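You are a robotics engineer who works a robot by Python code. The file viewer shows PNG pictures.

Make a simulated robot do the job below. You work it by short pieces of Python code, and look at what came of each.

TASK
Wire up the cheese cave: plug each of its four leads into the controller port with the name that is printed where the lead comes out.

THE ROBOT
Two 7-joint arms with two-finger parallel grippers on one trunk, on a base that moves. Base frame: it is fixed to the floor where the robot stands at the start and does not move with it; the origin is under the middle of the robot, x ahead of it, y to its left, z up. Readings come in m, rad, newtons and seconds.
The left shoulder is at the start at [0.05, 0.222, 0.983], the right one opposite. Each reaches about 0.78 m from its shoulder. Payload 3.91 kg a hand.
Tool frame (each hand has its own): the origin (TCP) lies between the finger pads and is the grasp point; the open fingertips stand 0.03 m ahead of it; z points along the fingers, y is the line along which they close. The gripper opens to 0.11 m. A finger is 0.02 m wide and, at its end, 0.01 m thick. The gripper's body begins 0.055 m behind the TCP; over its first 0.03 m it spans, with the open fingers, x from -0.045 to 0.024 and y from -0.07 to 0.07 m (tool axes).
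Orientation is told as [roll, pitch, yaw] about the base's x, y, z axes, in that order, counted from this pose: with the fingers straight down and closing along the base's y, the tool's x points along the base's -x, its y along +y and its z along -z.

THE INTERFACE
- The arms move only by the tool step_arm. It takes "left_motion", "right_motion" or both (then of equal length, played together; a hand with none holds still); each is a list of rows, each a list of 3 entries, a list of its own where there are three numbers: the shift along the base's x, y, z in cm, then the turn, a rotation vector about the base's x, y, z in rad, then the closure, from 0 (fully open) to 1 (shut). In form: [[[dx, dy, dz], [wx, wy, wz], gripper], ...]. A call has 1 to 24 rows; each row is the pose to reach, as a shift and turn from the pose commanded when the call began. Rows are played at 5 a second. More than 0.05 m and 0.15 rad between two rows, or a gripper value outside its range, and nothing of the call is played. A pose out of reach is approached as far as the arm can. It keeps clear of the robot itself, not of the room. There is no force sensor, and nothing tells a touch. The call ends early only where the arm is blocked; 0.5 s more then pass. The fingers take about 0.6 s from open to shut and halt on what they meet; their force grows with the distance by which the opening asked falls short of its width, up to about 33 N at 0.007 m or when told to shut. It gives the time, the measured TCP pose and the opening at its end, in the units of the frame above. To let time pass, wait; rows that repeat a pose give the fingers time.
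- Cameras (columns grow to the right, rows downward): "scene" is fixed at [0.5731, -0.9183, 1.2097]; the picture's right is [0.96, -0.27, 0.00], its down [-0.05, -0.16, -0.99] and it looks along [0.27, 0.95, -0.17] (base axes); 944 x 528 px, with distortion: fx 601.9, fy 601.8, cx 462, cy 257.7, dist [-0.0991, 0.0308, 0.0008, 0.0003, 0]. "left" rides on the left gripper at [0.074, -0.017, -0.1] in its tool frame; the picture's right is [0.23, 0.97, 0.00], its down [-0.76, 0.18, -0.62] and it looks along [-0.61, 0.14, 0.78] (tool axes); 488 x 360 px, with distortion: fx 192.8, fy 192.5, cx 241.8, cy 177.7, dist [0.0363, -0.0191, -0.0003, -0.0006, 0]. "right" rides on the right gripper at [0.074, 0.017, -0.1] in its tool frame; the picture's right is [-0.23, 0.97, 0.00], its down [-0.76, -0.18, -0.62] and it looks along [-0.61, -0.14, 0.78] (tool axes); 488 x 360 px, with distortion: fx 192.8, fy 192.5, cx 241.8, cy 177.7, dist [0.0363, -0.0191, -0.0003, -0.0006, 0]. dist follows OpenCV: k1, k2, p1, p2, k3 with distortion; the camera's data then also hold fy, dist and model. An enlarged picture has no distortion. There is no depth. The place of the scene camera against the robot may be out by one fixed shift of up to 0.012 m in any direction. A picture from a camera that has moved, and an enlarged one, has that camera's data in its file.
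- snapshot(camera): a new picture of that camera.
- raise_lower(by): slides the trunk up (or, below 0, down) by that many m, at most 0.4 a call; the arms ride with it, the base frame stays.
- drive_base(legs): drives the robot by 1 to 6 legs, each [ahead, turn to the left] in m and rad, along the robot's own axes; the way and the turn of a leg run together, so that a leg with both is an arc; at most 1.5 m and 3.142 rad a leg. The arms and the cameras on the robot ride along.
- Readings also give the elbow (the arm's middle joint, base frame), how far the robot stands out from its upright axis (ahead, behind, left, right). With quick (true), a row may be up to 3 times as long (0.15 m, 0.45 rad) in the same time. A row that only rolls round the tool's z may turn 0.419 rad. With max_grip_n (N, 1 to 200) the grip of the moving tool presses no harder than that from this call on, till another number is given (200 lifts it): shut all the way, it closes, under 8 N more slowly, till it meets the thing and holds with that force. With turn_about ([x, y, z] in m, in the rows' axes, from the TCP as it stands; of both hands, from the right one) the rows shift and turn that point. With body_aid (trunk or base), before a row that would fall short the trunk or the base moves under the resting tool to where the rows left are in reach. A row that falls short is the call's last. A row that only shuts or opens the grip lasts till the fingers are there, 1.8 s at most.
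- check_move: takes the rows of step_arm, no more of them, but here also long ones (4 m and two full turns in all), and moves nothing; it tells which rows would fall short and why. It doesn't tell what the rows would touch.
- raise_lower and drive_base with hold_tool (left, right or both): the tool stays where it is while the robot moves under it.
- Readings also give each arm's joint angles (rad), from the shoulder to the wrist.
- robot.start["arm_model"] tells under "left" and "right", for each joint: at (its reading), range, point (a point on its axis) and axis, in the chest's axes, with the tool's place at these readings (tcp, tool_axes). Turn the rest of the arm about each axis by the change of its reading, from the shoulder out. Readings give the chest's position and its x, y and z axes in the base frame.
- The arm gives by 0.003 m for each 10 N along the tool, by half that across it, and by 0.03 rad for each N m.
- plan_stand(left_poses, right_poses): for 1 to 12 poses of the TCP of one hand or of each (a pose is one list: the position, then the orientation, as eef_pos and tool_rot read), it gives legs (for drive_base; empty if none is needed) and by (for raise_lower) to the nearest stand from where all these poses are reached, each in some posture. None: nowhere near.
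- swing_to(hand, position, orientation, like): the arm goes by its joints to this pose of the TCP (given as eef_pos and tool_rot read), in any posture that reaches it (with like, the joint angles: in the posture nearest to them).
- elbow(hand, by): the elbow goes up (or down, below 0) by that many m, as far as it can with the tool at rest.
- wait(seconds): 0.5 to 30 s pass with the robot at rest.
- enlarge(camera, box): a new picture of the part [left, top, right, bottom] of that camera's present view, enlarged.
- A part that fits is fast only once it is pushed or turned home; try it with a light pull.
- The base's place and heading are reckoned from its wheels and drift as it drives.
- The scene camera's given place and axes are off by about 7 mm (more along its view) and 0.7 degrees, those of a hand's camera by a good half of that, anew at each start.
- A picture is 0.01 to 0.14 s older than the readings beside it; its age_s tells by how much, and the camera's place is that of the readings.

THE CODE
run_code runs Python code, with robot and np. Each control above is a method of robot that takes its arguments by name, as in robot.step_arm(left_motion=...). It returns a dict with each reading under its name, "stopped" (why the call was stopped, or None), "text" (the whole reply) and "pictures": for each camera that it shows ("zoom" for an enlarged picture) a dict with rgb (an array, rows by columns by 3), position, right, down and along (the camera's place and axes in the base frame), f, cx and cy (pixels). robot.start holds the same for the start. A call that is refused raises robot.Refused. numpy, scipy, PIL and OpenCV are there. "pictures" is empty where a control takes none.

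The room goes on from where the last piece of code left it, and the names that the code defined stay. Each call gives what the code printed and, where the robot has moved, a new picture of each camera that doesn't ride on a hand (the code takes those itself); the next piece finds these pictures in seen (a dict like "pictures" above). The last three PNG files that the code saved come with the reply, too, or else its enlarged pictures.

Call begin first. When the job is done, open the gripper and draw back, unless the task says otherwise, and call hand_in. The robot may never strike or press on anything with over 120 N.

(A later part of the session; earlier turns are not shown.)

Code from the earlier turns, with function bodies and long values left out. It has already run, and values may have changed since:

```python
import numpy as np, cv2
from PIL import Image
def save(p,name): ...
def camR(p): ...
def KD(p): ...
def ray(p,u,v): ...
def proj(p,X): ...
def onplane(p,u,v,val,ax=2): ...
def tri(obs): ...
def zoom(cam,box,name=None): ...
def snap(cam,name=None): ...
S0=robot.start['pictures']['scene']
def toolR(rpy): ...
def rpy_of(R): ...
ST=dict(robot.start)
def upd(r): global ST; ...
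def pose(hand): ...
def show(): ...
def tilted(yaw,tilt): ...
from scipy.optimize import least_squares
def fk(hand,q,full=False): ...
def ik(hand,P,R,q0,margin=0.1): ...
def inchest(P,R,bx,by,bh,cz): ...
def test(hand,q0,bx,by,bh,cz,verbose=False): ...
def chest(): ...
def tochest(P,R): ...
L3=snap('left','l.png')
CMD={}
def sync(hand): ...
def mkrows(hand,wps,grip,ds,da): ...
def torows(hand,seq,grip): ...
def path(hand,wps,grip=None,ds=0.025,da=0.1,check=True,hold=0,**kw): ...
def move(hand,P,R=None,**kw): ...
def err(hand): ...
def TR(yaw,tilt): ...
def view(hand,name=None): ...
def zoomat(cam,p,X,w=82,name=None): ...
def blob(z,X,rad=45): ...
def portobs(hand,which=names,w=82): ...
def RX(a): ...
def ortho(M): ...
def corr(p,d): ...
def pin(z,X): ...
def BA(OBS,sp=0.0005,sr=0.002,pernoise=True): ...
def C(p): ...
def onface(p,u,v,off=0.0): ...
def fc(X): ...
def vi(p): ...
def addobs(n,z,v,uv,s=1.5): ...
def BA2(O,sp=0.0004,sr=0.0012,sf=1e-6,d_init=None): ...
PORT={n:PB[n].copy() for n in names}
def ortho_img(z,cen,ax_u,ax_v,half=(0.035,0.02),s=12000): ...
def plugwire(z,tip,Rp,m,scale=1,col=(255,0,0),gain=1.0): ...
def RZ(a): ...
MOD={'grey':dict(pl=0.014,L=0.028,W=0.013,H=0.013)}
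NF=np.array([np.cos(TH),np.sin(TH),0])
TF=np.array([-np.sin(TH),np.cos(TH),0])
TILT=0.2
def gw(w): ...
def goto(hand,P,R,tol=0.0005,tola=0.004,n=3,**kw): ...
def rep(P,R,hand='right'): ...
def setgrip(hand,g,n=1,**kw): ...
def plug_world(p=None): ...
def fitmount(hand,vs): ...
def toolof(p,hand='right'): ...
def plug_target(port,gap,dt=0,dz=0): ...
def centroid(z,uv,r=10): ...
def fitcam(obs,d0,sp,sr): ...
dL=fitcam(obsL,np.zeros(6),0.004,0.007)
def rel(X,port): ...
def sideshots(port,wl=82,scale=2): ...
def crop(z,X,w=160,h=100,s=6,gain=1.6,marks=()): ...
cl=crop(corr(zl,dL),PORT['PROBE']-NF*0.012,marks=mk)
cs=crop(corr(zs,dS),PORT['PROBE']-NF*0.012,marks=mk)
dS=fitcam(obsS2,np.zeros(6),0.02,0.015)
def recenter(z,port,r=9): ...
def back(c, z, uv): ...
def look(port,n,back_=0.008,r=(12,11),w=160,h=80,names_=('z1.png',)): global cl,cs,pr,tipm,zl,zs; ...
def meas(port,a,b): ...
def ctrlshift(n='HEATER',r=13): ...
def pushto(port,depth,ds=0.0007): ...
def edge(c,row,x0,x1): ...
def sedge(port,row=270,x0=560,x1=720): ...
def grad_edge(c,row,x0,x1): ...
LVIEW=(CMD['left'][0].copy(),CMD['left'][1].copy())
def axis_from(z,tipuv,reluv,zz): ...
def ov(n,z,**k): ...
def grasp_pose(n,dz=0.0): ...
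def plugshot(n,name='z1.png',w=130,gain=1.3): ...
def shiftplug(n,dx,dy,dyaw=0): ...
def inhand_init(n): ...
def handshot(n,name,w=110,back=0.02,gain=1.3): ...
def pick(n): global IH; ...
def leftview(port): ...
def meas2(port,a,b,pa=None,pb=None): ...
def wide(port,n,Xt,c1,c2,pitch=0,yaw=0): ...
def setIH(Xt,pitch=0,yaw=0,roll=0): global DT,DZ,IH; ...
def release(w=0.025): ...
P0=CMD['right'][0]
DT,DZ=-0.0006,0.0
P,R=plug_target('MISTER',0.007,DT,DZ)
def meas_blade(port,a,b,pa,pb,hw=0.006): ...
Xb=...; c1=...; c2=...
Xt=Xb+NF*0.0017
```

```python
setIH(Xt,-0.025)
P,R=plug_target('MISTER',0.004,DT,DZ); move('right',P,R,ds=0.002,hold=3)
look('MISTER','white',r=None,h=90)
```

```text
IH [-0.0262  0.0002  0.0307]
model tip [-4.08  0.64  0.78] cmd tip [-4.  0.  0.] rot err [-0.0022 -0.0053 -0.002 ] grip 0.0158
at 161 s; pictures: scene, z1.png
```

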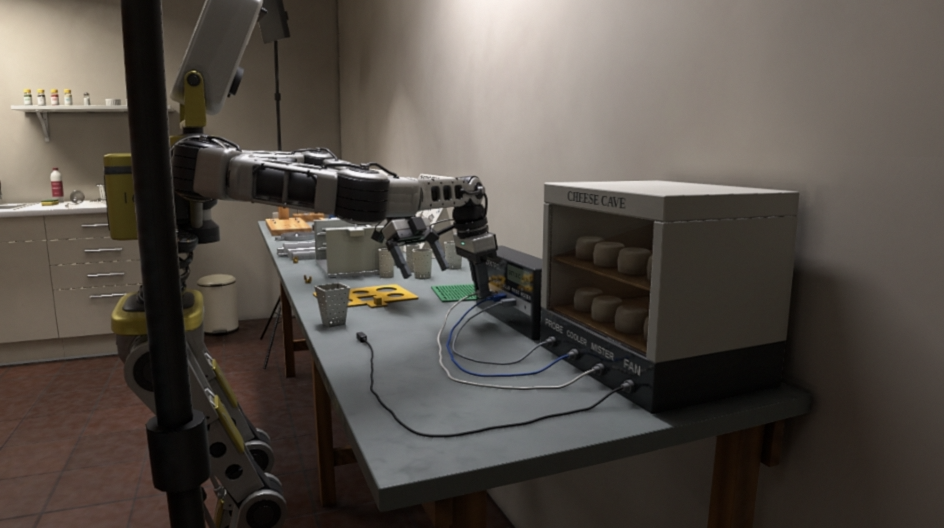

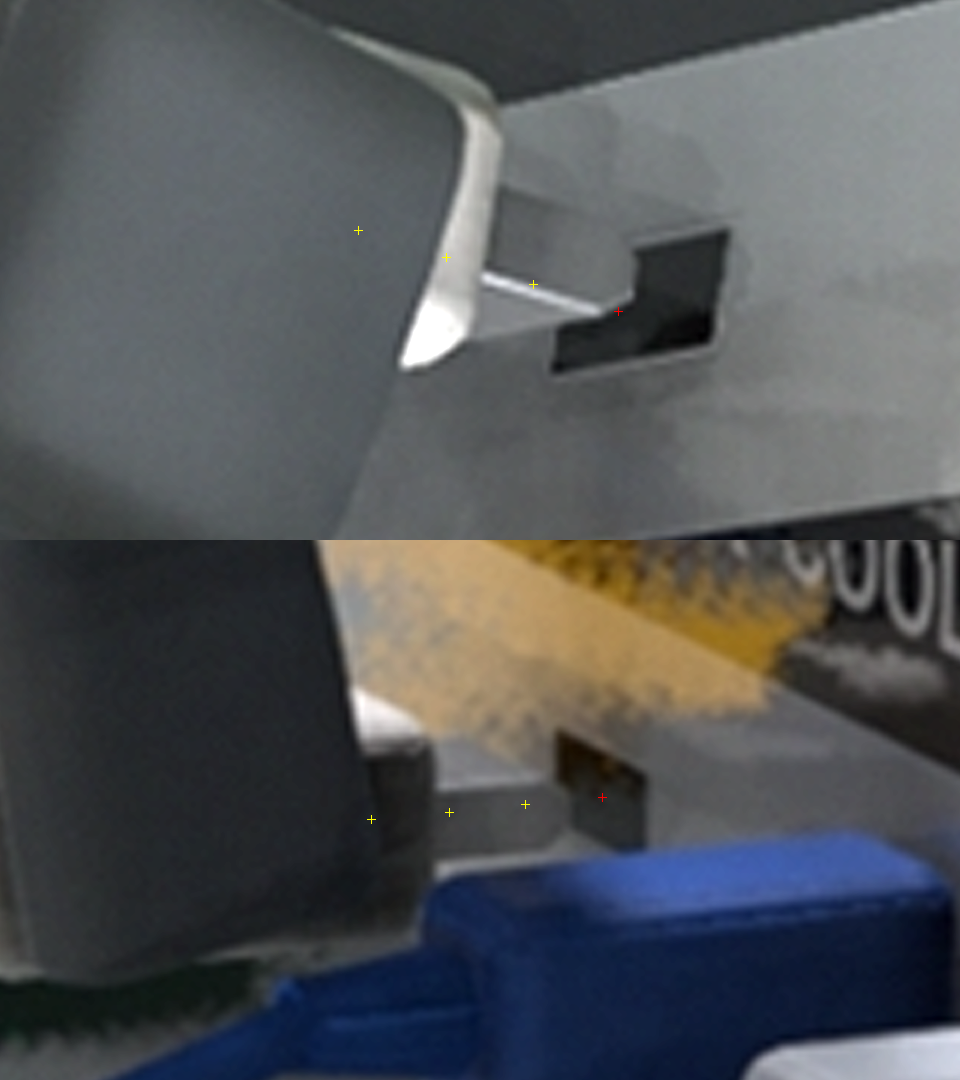

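```python
Xb,c1,c2=meas_blade('MISTER',(607,267.5),(547,815),(641,301),(601,792))
m=rel(Xb,'MISTER'); DT-=m[1]/1000; DZ-=m[2]/1000
P,R=plug_target('MISTER',0.003,DT,DZ); move('right',P,R,ds=0.002,hold=3)
look('MISTER','white',r=None,h=90)
```

```text
blade [-6.19  0.04  0.62] [-0.5 -2.   1.1 -2.4]
model tip [-3.12 -0.3  -0.26] cmd tip [-3.   -0.04 -0.62] rot err [-0.0025 -0.0066 -0.0004] grip 0.0158
at 163 s; pictures: scene, z1.png
```

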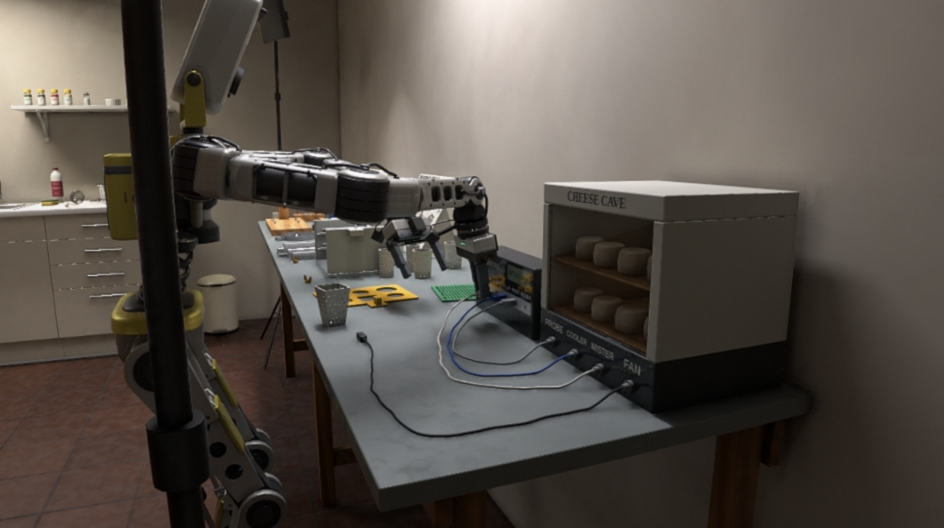

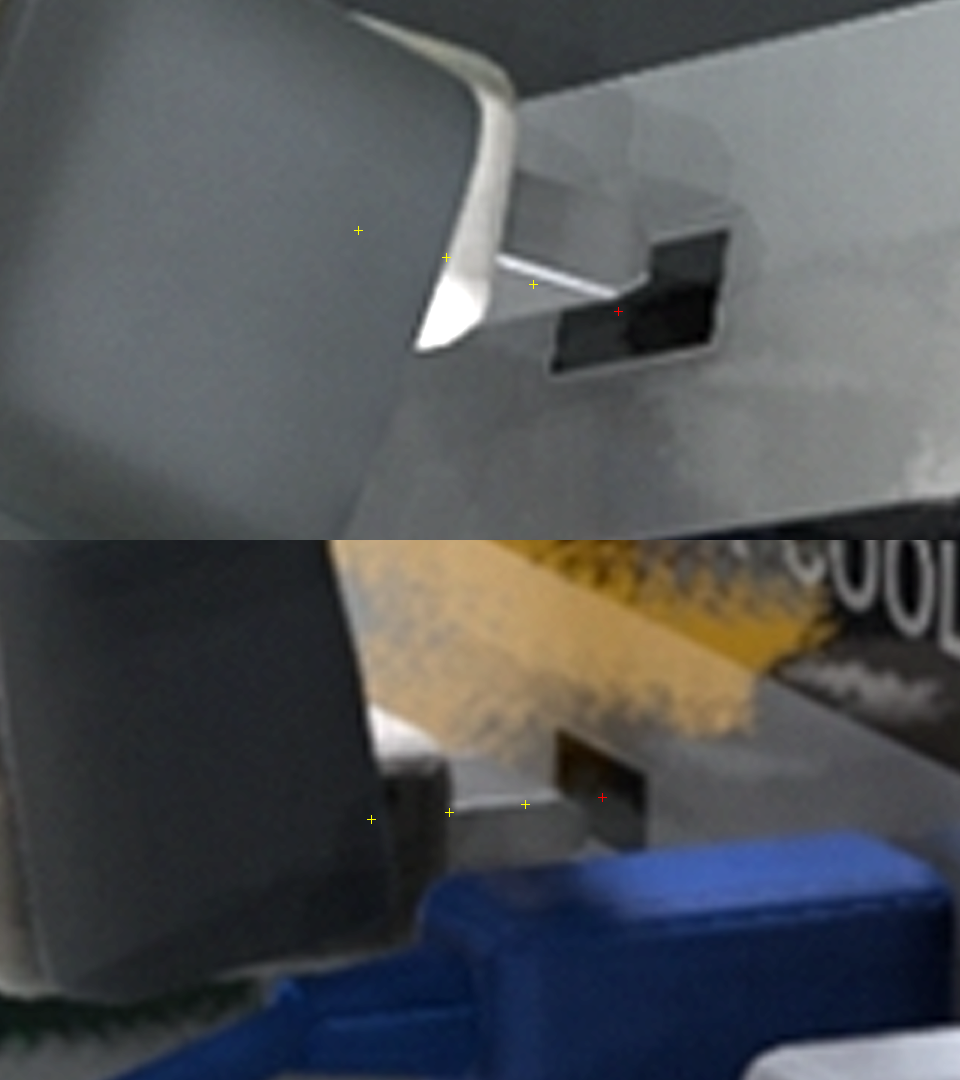

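```python
DZ+=0.0003; DT+=0.0001
pushto('MISTER',0.004,ds=0.001)
look('MISTER','white',r=None,h=90); ctrlshift()
```

```text
cmd 4.0 tip [ 1.49 -0.16  0.74] rot [-0.0022 -0.0009  0.0011]
model tip [ 1.49 -0.18  0.74] cmd tip [ 4.    0.06 -0.32] rot err [-0.0023 -0.0009  0.0011] grip 0.0158
controller shift px HEATER [0.13 0.27]
at 165 s; pictures: scene, z1.png
```

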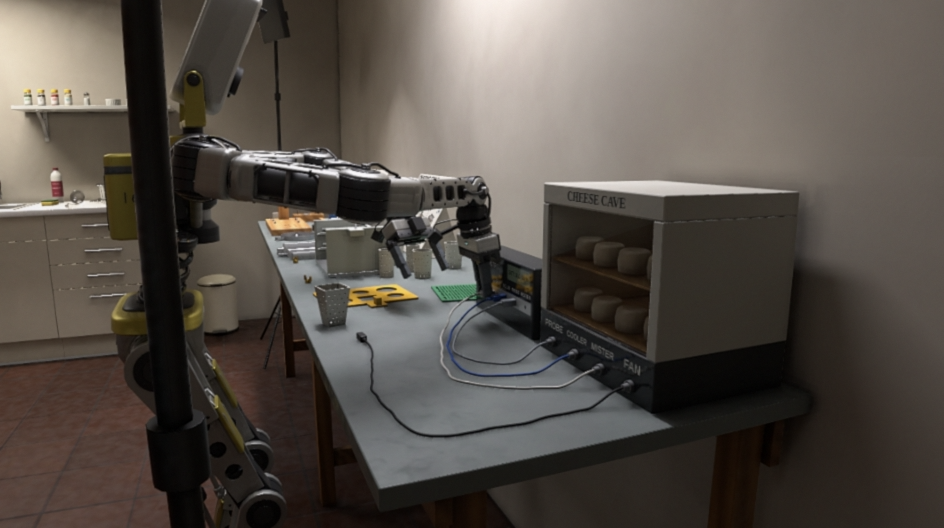

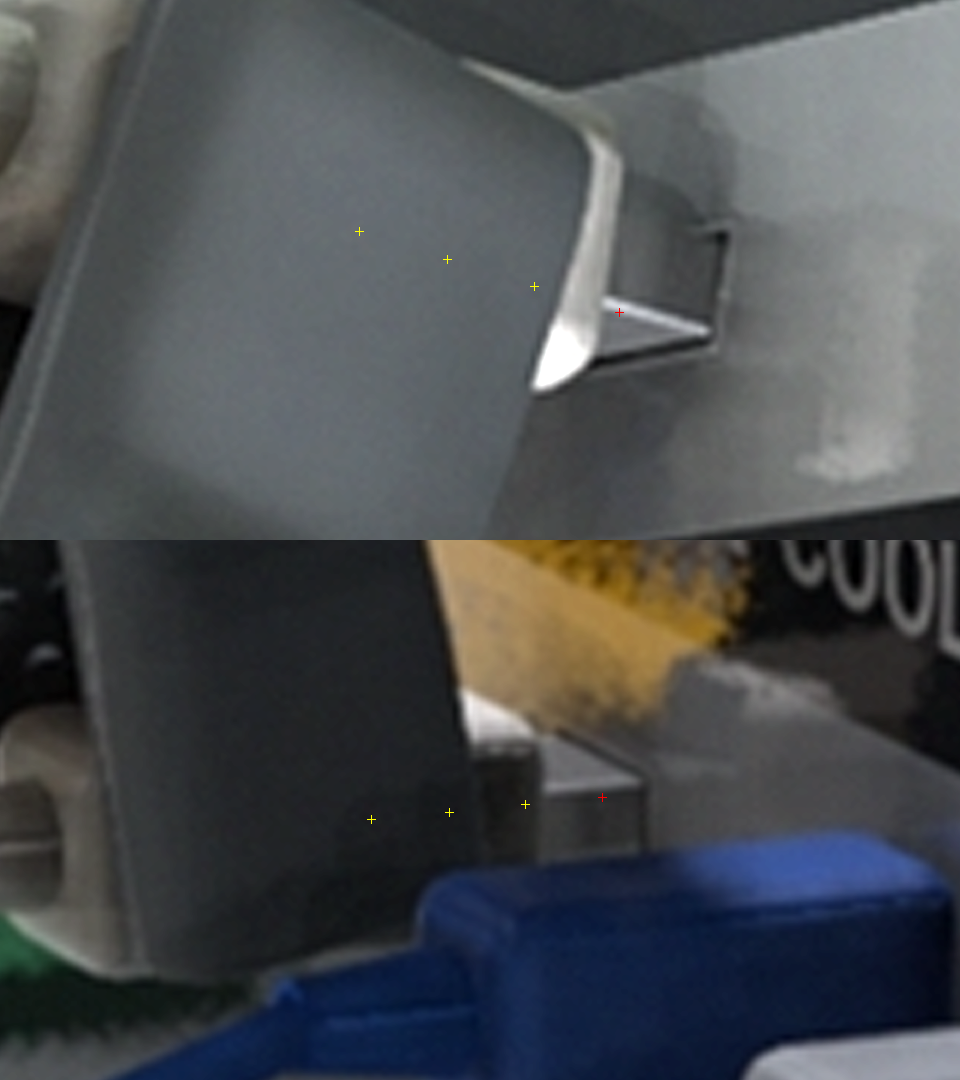

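```python
tiles=[]
for dpt in (0.008,0.011,0.013,0.015):
    pushto('MISTER',dpt,ds=0.0008); c=sedge('MISTER'); print('edge',grad_edge(c,240,520,680)); tiles.append(c['rgb'][100:320,300:800])
Image.fromarray(np.vstack(tiles)).save('z2.png')
look('MISTER','white',r=None); ctrlshift()
```

```text
cmd 8.0 tip [4.96 0.67 0.86] rot [-0.0044  0.0048 -0.0002]
edge 647
cmd 11.0 tip [7.77 0.86 1.49] rot [-0.0008  0.0077  0.0013]
edge 647
cmd 13.0 tip [9.61 0.27 0.99] rot [-0.0019  0.0078 -0.001 ]
edge 641
cmd 15.0 tip [ 9.87 -0.03  0.83] rot [-0.0042  0.0141  0.0005]
edge 641
model tip [ 9.84 -0.04  0.8 ] cmd tip [15.    0.06 -0.32] rot err [-0.0044  0.0144  0.0005] grip 0.0158
controller shift px HEATER [0.12 0.27]
at 171 s; pictures: scene, z2.png, z1.png
```

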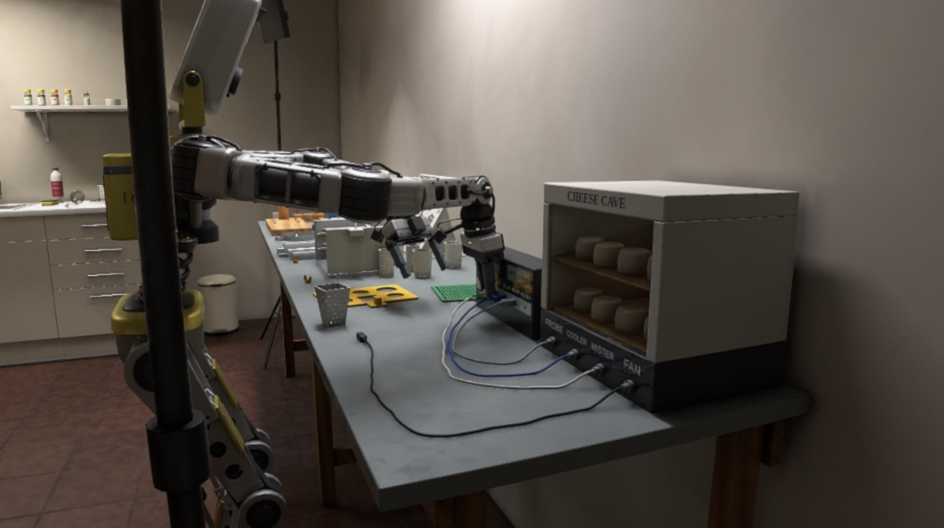

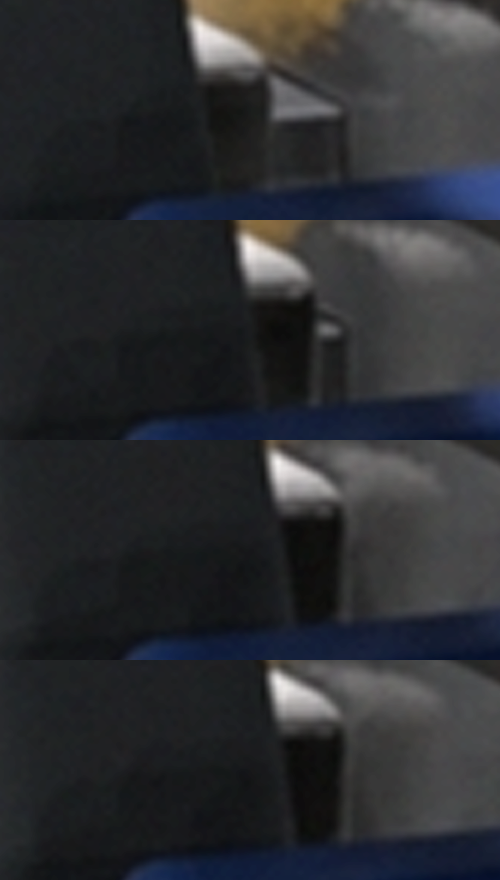

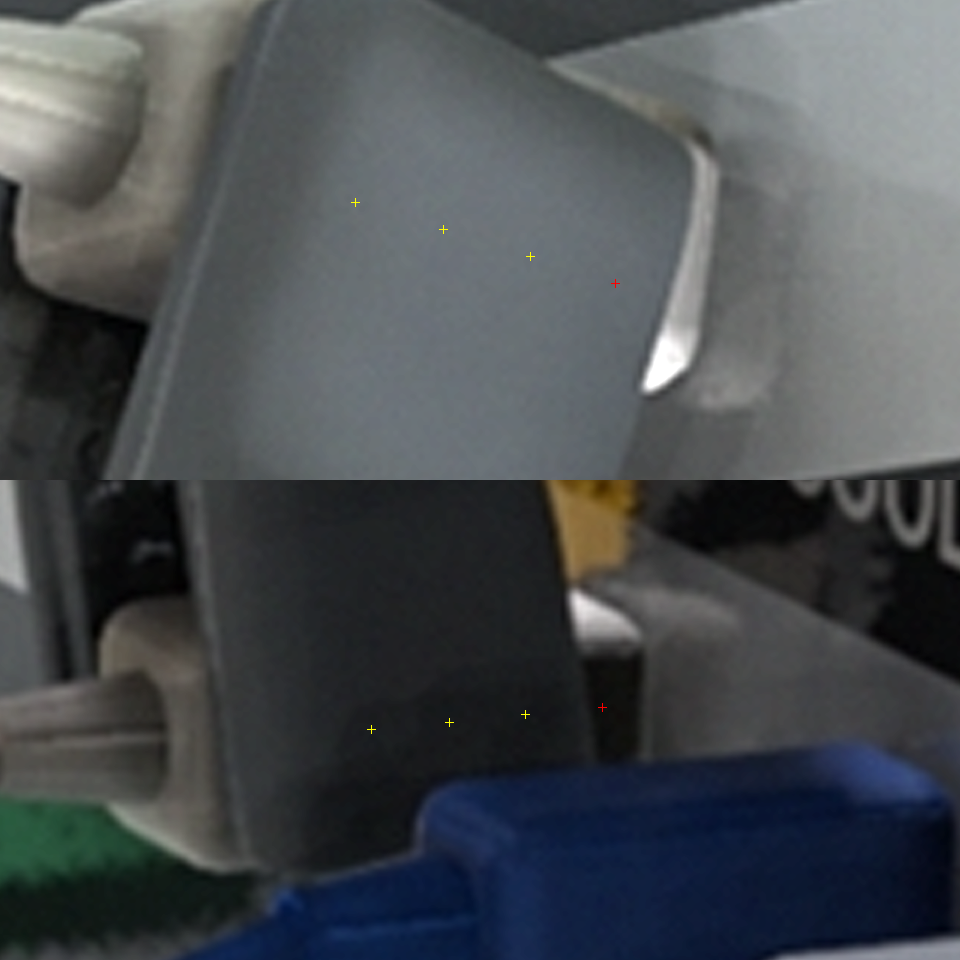

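```python
tiles=[]
for dpt in (0.017,0.0098,0.0078,0.0095):
    pushto('MISTER',dpt,ds=0.001); c=sedge('MISTER'); print('edge',grad_edge(c,240,520,680)); tiles.append(c['rgb'][100:320,300:800])
Image.fromarray(np.vstack(tiles)).save('z2.png')
```

```text
cmd 17.0 tip [10.06  0.36  0.55] rot [-0.0035  0.0189  0.0007]
edge 641
cmd 9.8 tip [9.71 0.58 1.04] rot [-0.0003 -0.0018 -0.0007]
edge 641
cmd 7.8 tip [9.41 0.8  1.57] rot [ 0.0026 -0.007  -0.0009]
edge 641
cmd 9.5 tip [9.45 0.72 1.51] rot [ 0.0014 -0.0048 -0.0013]
edge 641
at 176 s; pictures: scene, z2.png
```

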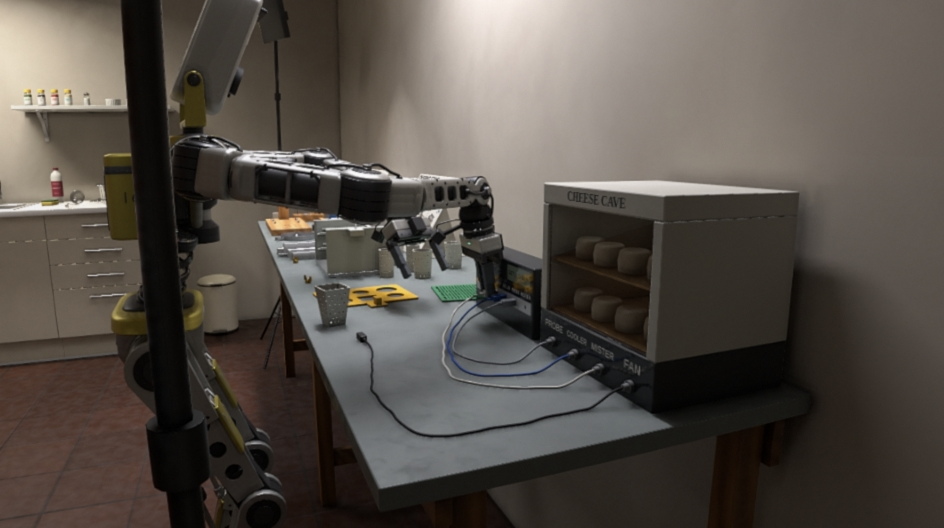

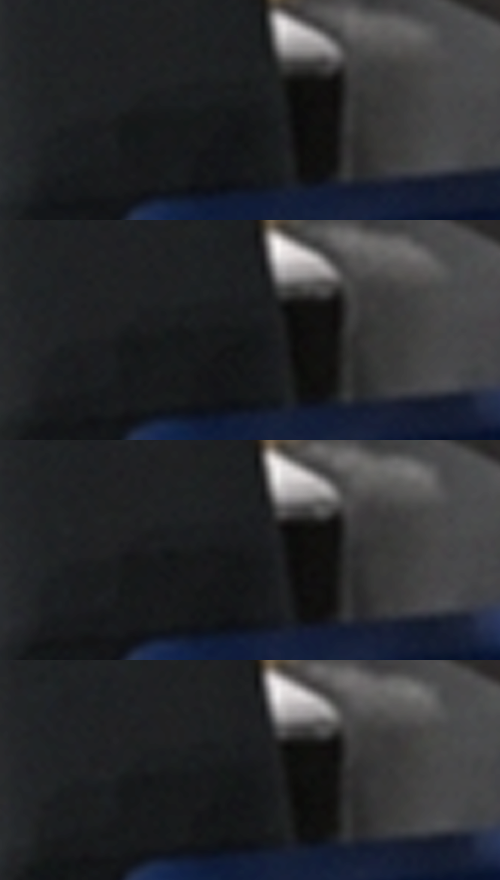

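```python
release(0.028)
pl=view('left'); zl=zoomat('left',corr(pl,dL),PORT['MISTER']-NF*0.015,90,'z2.png')
cS=corr(S0,dS)
pts=[(367,343),(372,360),(371,388),(385,408),(410,430),(440,435),(490,428),(540,419),(585,409),(605,396)]
Xs=np.array([onplane(cS,*uv,0.853) for uv in pts]); print(Xs.round(3), 'len',np.linalg.norm(np.diff(Xs,axis=0),axis=1).sum())
print('white loop',np.array([onplane(cS,*uv,0.853) for uv in [(443,362),(452,378),(490,386),(560,388)]]).round(3))
path('left',[([0.83,0.52,1.02],TR(-1.0,0.6)),([0.82,0.60,1.08],TR(-1.0,0.6))],hold=1)
P,R=grasp_pose('black',0.11)
path('right',[([0.92,0.26,1.01],TR(0.1,TILT)),(P,R)],grip=gw(0.032),hold=2)
P,R=grasp_pose('black',0.025); move('right',P,R,ds=0.012,hold=2)
zb=plugshot('black',gain=1.6)
```

```text
0.0278
[[ 0.702  0.168  0.853]
 [ 0.699  0.073  0.853]
 [ 0.682 -0.051  0.853]
 [ 0.691 -0.128  0.853]
 [ 0.712 -0.203  0.853]
 [ 0.746 -0.227  0.853]
 [ 0.813 -0.225  0.853]
 [ 0.886 -0.218  0.853]
 [ 0.958 -0.207  0.853]
 [ 1.007 -0.174  0.853]] len 0.6891516075068845
white loop [[ 0.814  0.031  0.853]
 [ 0.81  -0.043  0.853]
 [ 0.858 -0.091  0.853]
 [ 0.957 -0.127  0.853]]
tool-cmd [ 0.6 -0.2  0.8] tip in tool [-0.0218  0.0007  0.0558]
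at 189 s; pictures: scene, z2.png, z1.png
```

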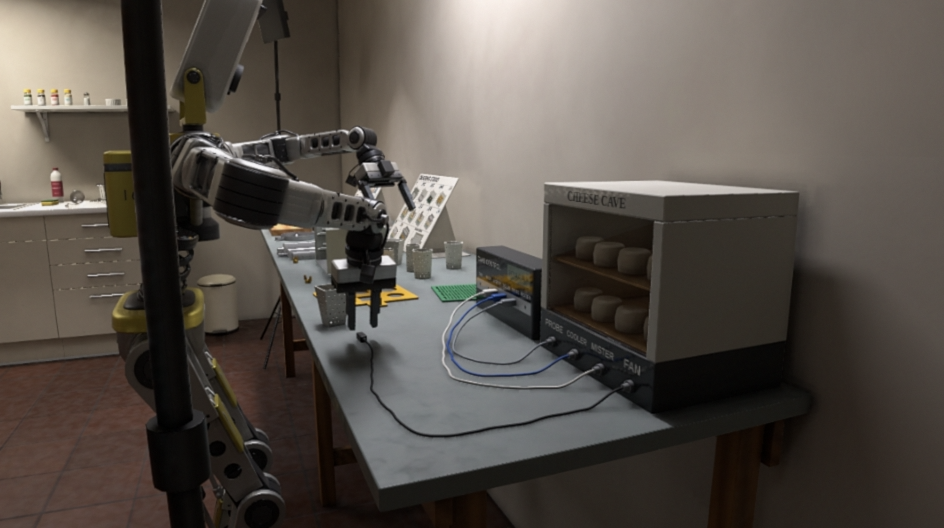

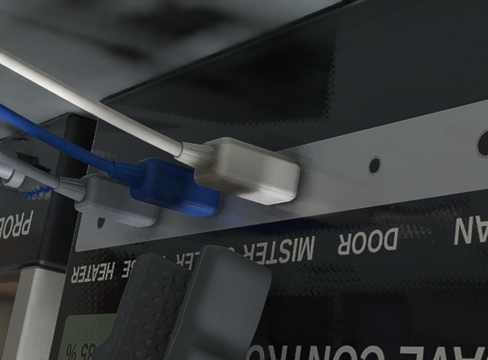

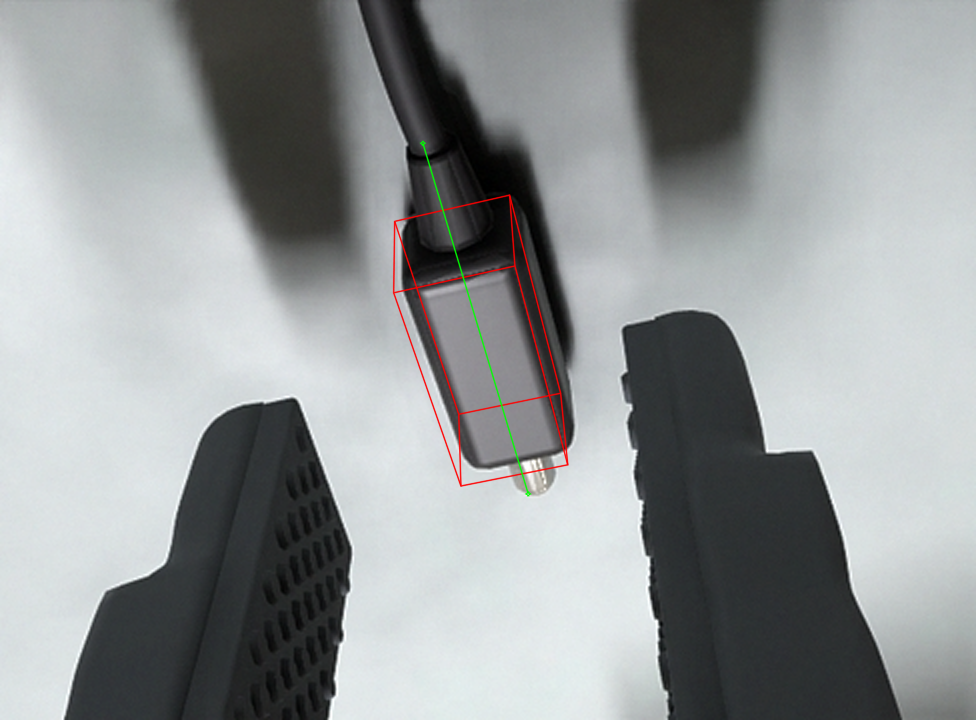

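```python
shiftplug('black',0,0.0008,0.0)
pick('black'); handshot('black','z1.png',gain=1.6)
P,R=plug_target('FAN',0.03)
P0=CMD['right'][0]
path('right',[(P0+[0.02,0.015,0.04],CMD['right'][1]),([0.785,0.275,0.96],TR(1.3,TILT)),([0.85,0.325,0.955],TR(0.7,TILT))],ds=0.015,da=0.1,hold=1)
zoom('scene',[330,250,660,450],'z2.png')
path('right',[(P,R)],ds=0.012,da=0.08,hold=3)
print(ST['right_grip_width'])
Zs=zoom('scene',[330,250,660,450],'z3.png')
```

```text
grip 0.013
[-0.0268  0.      0.0305]
grip 0.0129
0.013
at 200 s; pictures: scene, z1.png, z2.png, z3.png
```

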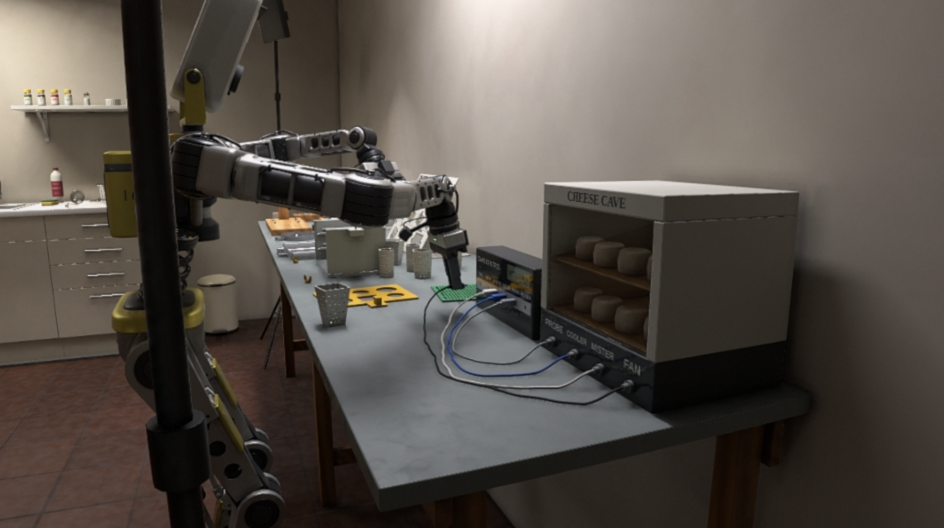

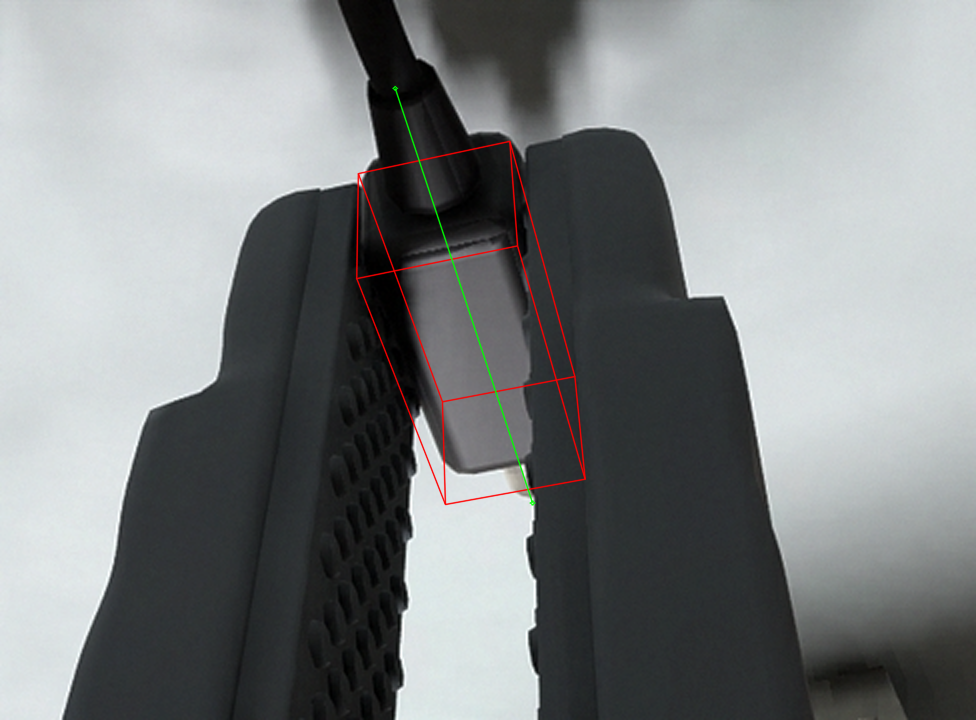

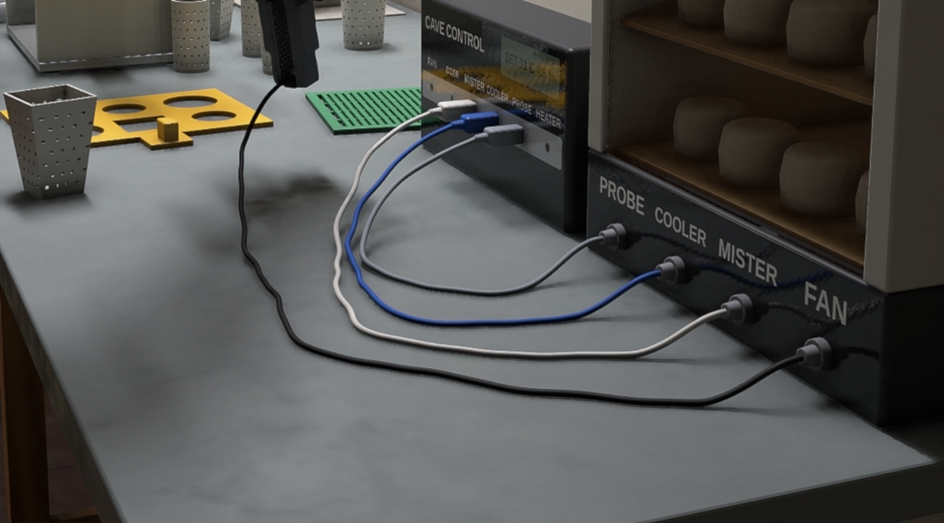

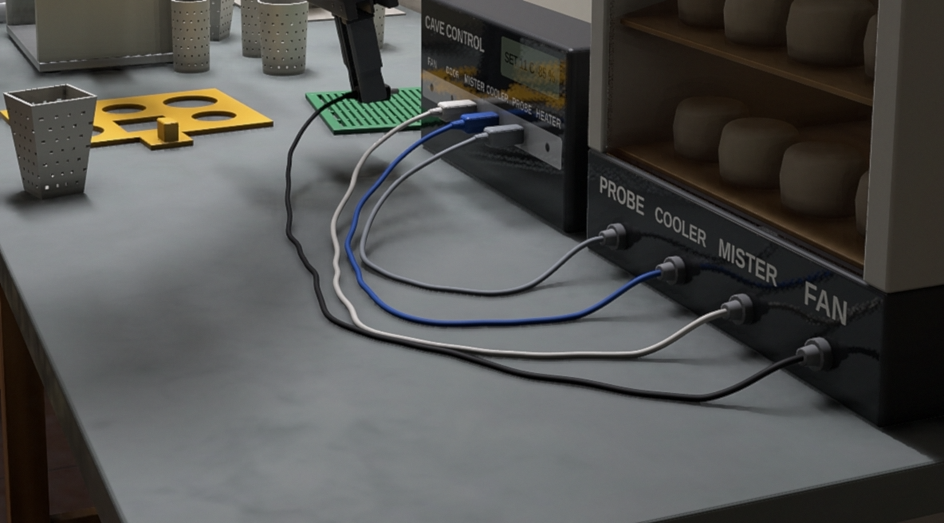

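```python
print('mould rims',[onplane(corr(L3,dL),*uv,0.935).round(3) for uv in [(123,123),(78,158),(174,148)]])
Pv=LVIEW[0]+(PORT['FAN']-PORT['PROBE']); print('left cam',Pv+LVIEW[1]@[0.074,-0.017,-0.1])
path('left',[(Pv+[-0.01,0.02,0.06],LVIEW[1]),(Pv+[0,0,0.005],LVIEW[1])],hold=2)
DT,DZ=-0.0006,0.0
P,R=plug_target('FAN',0.006,DT,DZ); move('right',P,R,ds=0.005,hold=3)
look('FAN','black',r=None)
```

```text
mould rims [array([0.926, 0.721, 0.935]), array([1.04 , 0.829, 0.935]), array([0.827, 0.759, 0.935])]
left cam [0.7741 0.5935 0.9957]
model tip [-6.73  0.18  0.49] cmd tip [-6.  -0.6  0. ] rot err [-0.0044 -0.0043 -0.0006] grip 0.0129
at 205 s; pictures: scene, z1.png
```

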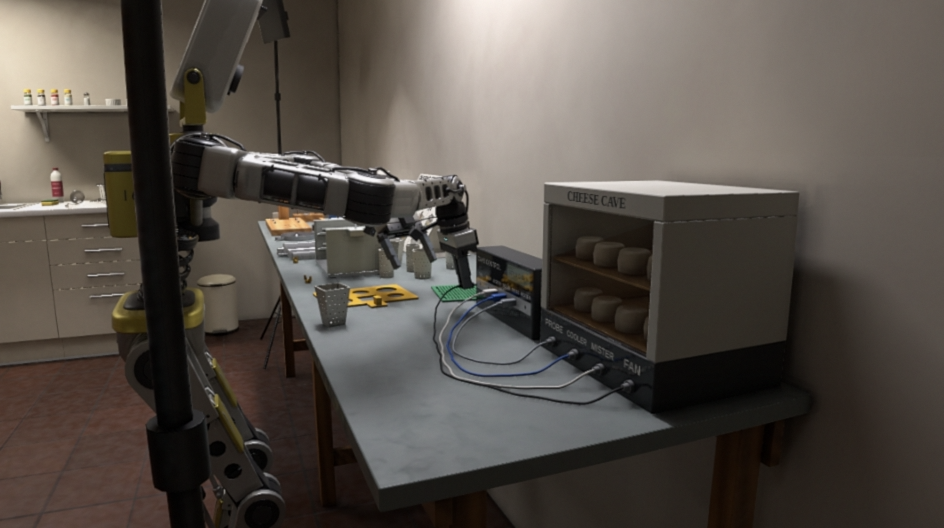

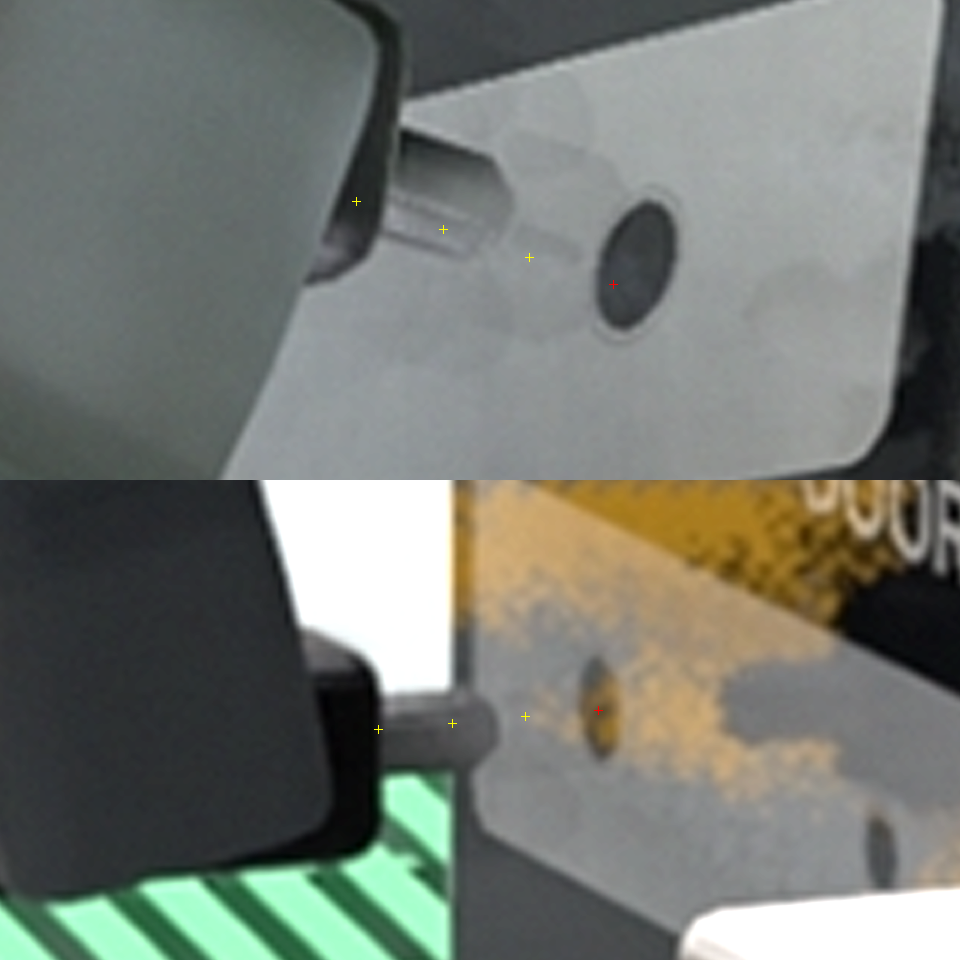

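```python
Xt,c1,c2=meas2('FAN',(513,213),(499,728),(637,265),(601,709))
wide('FAN','black',Xt,c1,c2)
```

```text
meas [-7.17 -0.37 -0.62] [0.0001, 0.0001]
at 205 s; pictures: z2.png
```

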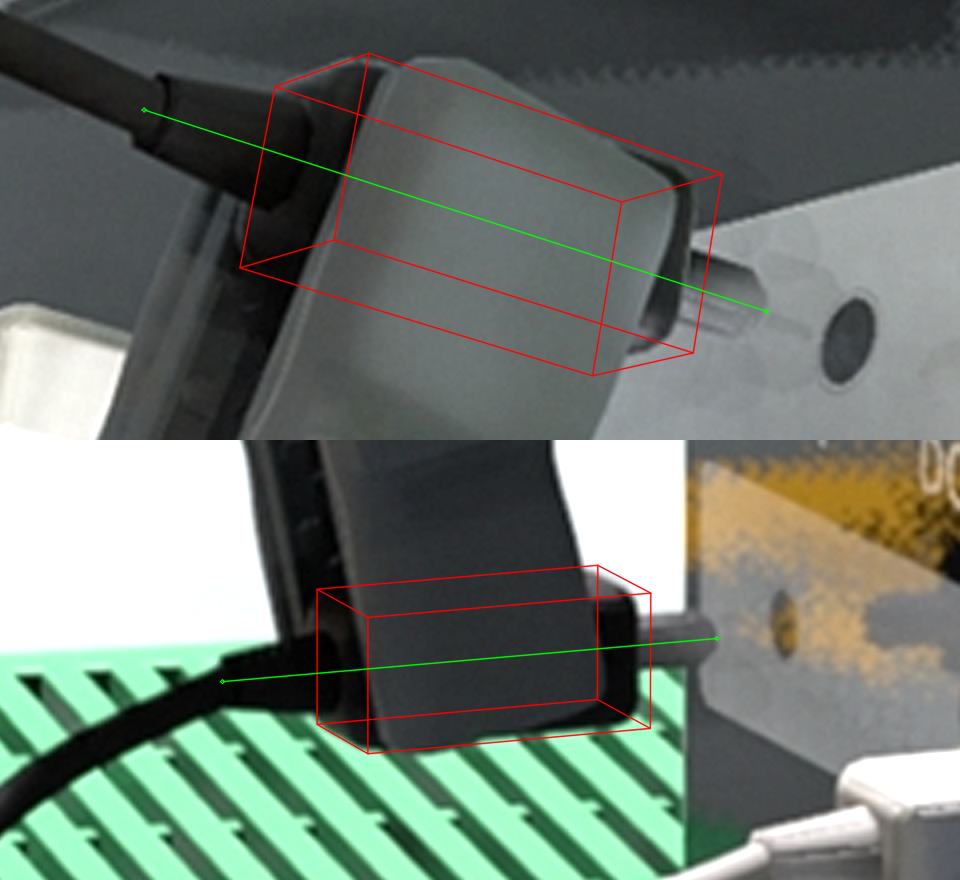

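```python
setIH(Xt,-0.002)
P,R=plug_target('FAN',0.003,DT,DZ); move('right',P,R,ds=0.002,hold=3)
look('FAN','black',r=None)
```

```text
IH [-0.0255  0.0002  0.0309]
model tip [-3.1   1.21  0.81] cmd tip [-3.  0.  0.] rot err [-0.0003  0.0012  0.0007] grip 0.0129
at 207 s; pictures: scene, z1.png
```

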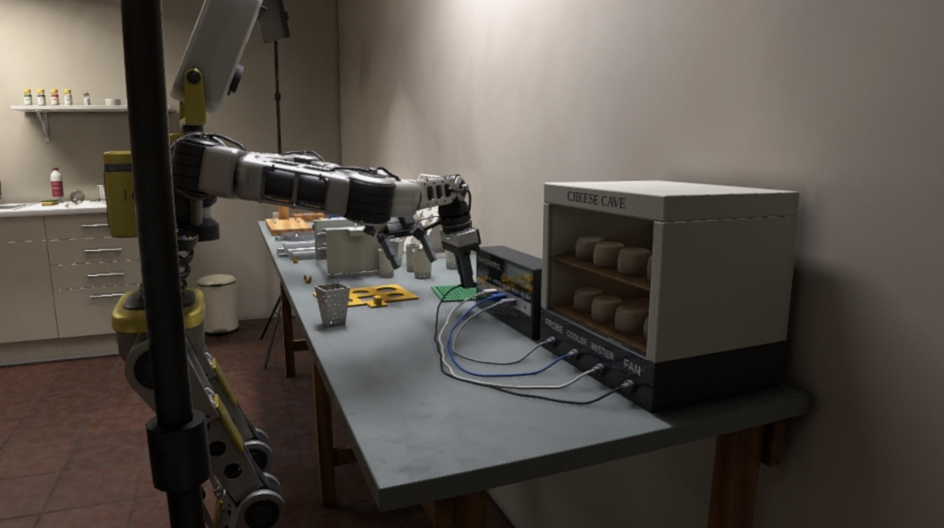

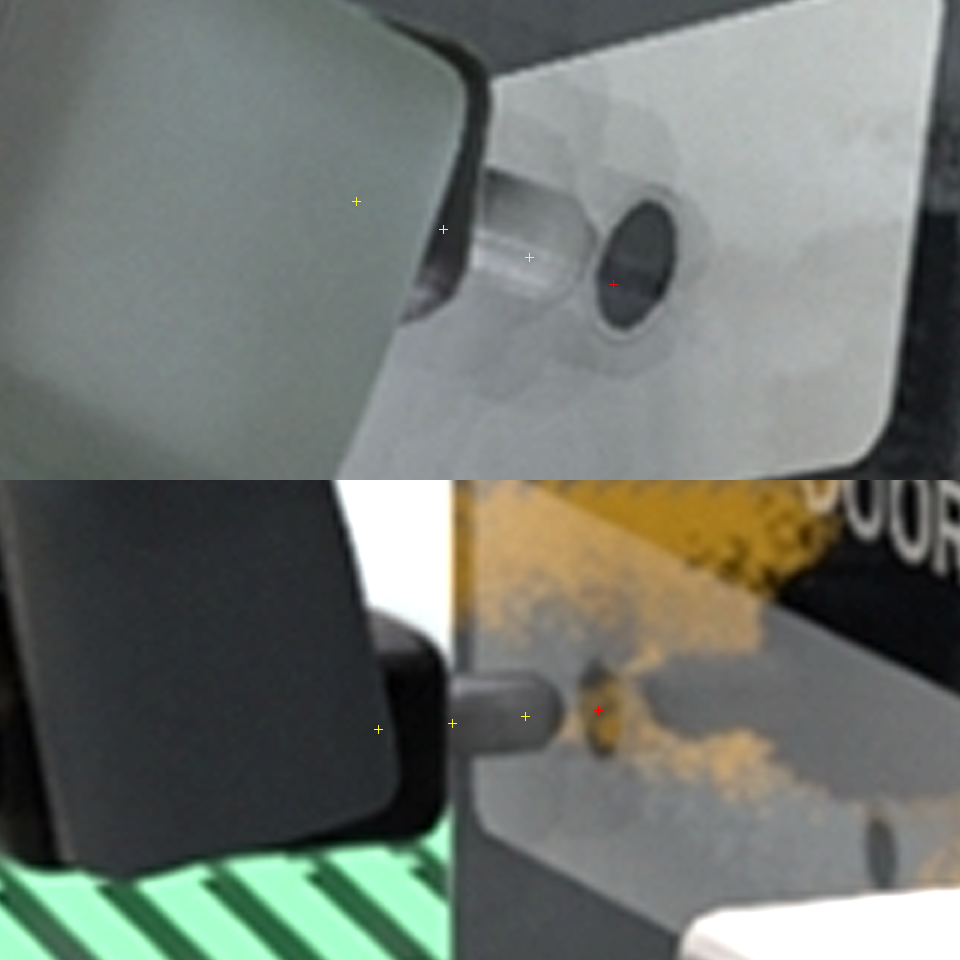

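```python
Xt,c1,c2=meas2('FAN',(597,251),(564,710),(637,265),(601,709))
m=rel(Xt,'FAN'); DT-=0.7*m[1]/1000; DZ-=0.7*m[2]/1000
pushto('FAN',0.004,ds=0.001)
look('FAN','black',r=None); ctrlshift()
```

```text
meas [-2.49  0.18  0.05] [0.0001, 0.0001]
cmd 4.0 tip [2.05 0.58 0.52] rot [-0.0013  0.006   0.0032]
model tip [2.05 0.57 0.52] cmd tip [ 4.   -0.13 -0.04] rot err [-0.0013  0.006   0.0032] grip 0.0129
controller shift px HEATER [0.14 0.13]
at 209 s; pictures: scene, z1.png
```

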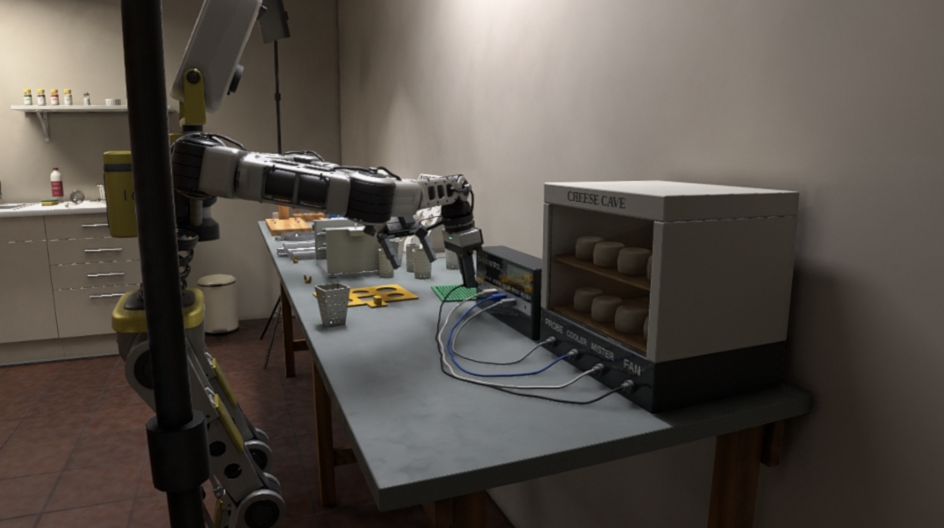

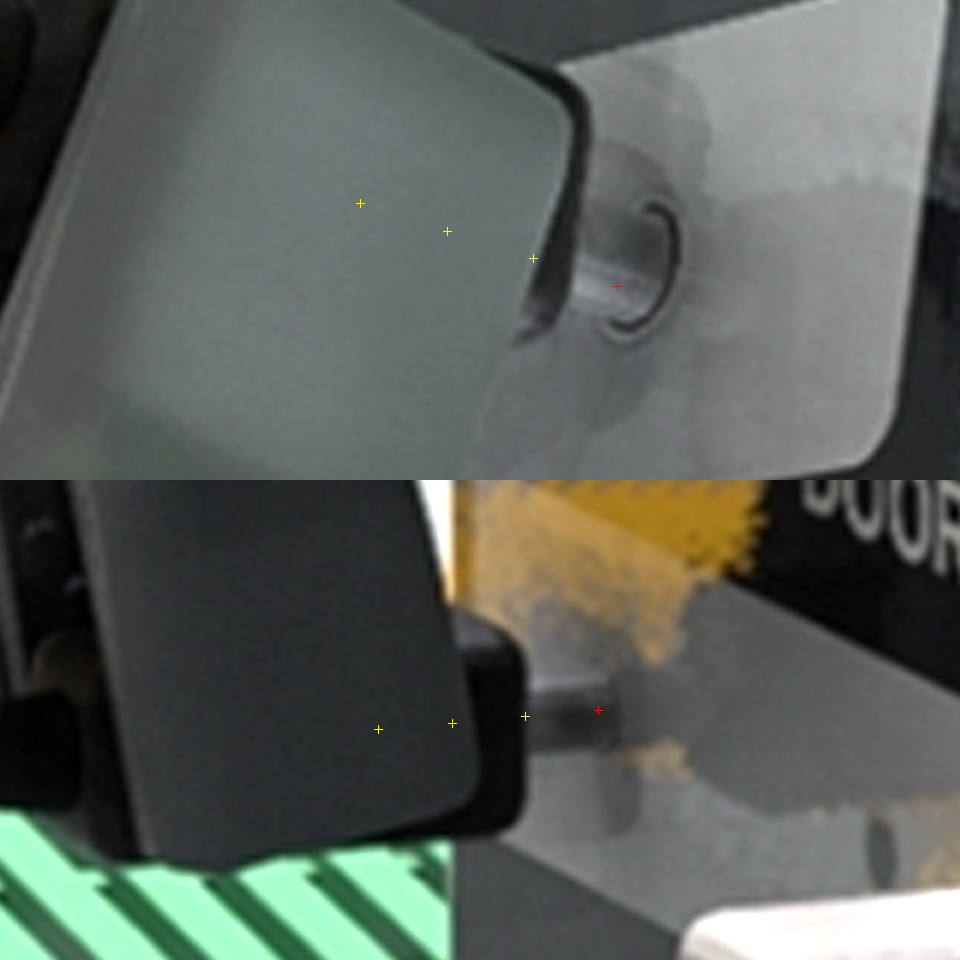

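```python
tiles=[]
for dpt in (0.008,0.011,0.013,0.015):
    pushto('FAN',dpt,ds=0.0008); c=sedge('FAN'); print('edge',grad_edge(c,290,520,680)); tiles.append(c['rgb'][110:370,300:800])
Image.fromarray(np.vstack(tiles)).save('z2.png')
look('FAN','black',r=None); ctrlshift()
```

```text
cmd 8.0 tip [4.43 0.32 0.86] rot [-0.0047  0.0115  0.0038]
edge 557
cmd 11.0 tip [7.17 1.74 0.13] rot [-0.0033  0.0117  0.0032]
edge 605
cmd 13.0 tip [9.43 1.02 0.22] rot [-0.0015  0.0133  0.0034]
edge 625
cmd 15.0 tip [9.52 0.18 0.42] rot [-0.0045  0.0135  0.001 ]
edge 625
model tip [9.51 0.18 0.41] cmd tip [15.   -0.13 -0.04] rot err [-0.0046  0.0136  0.0011] grip 0.0129
controller shift px HEATER [0.14 0.02]
at 215 s; pictures: scene, z2.png, z1.png
```

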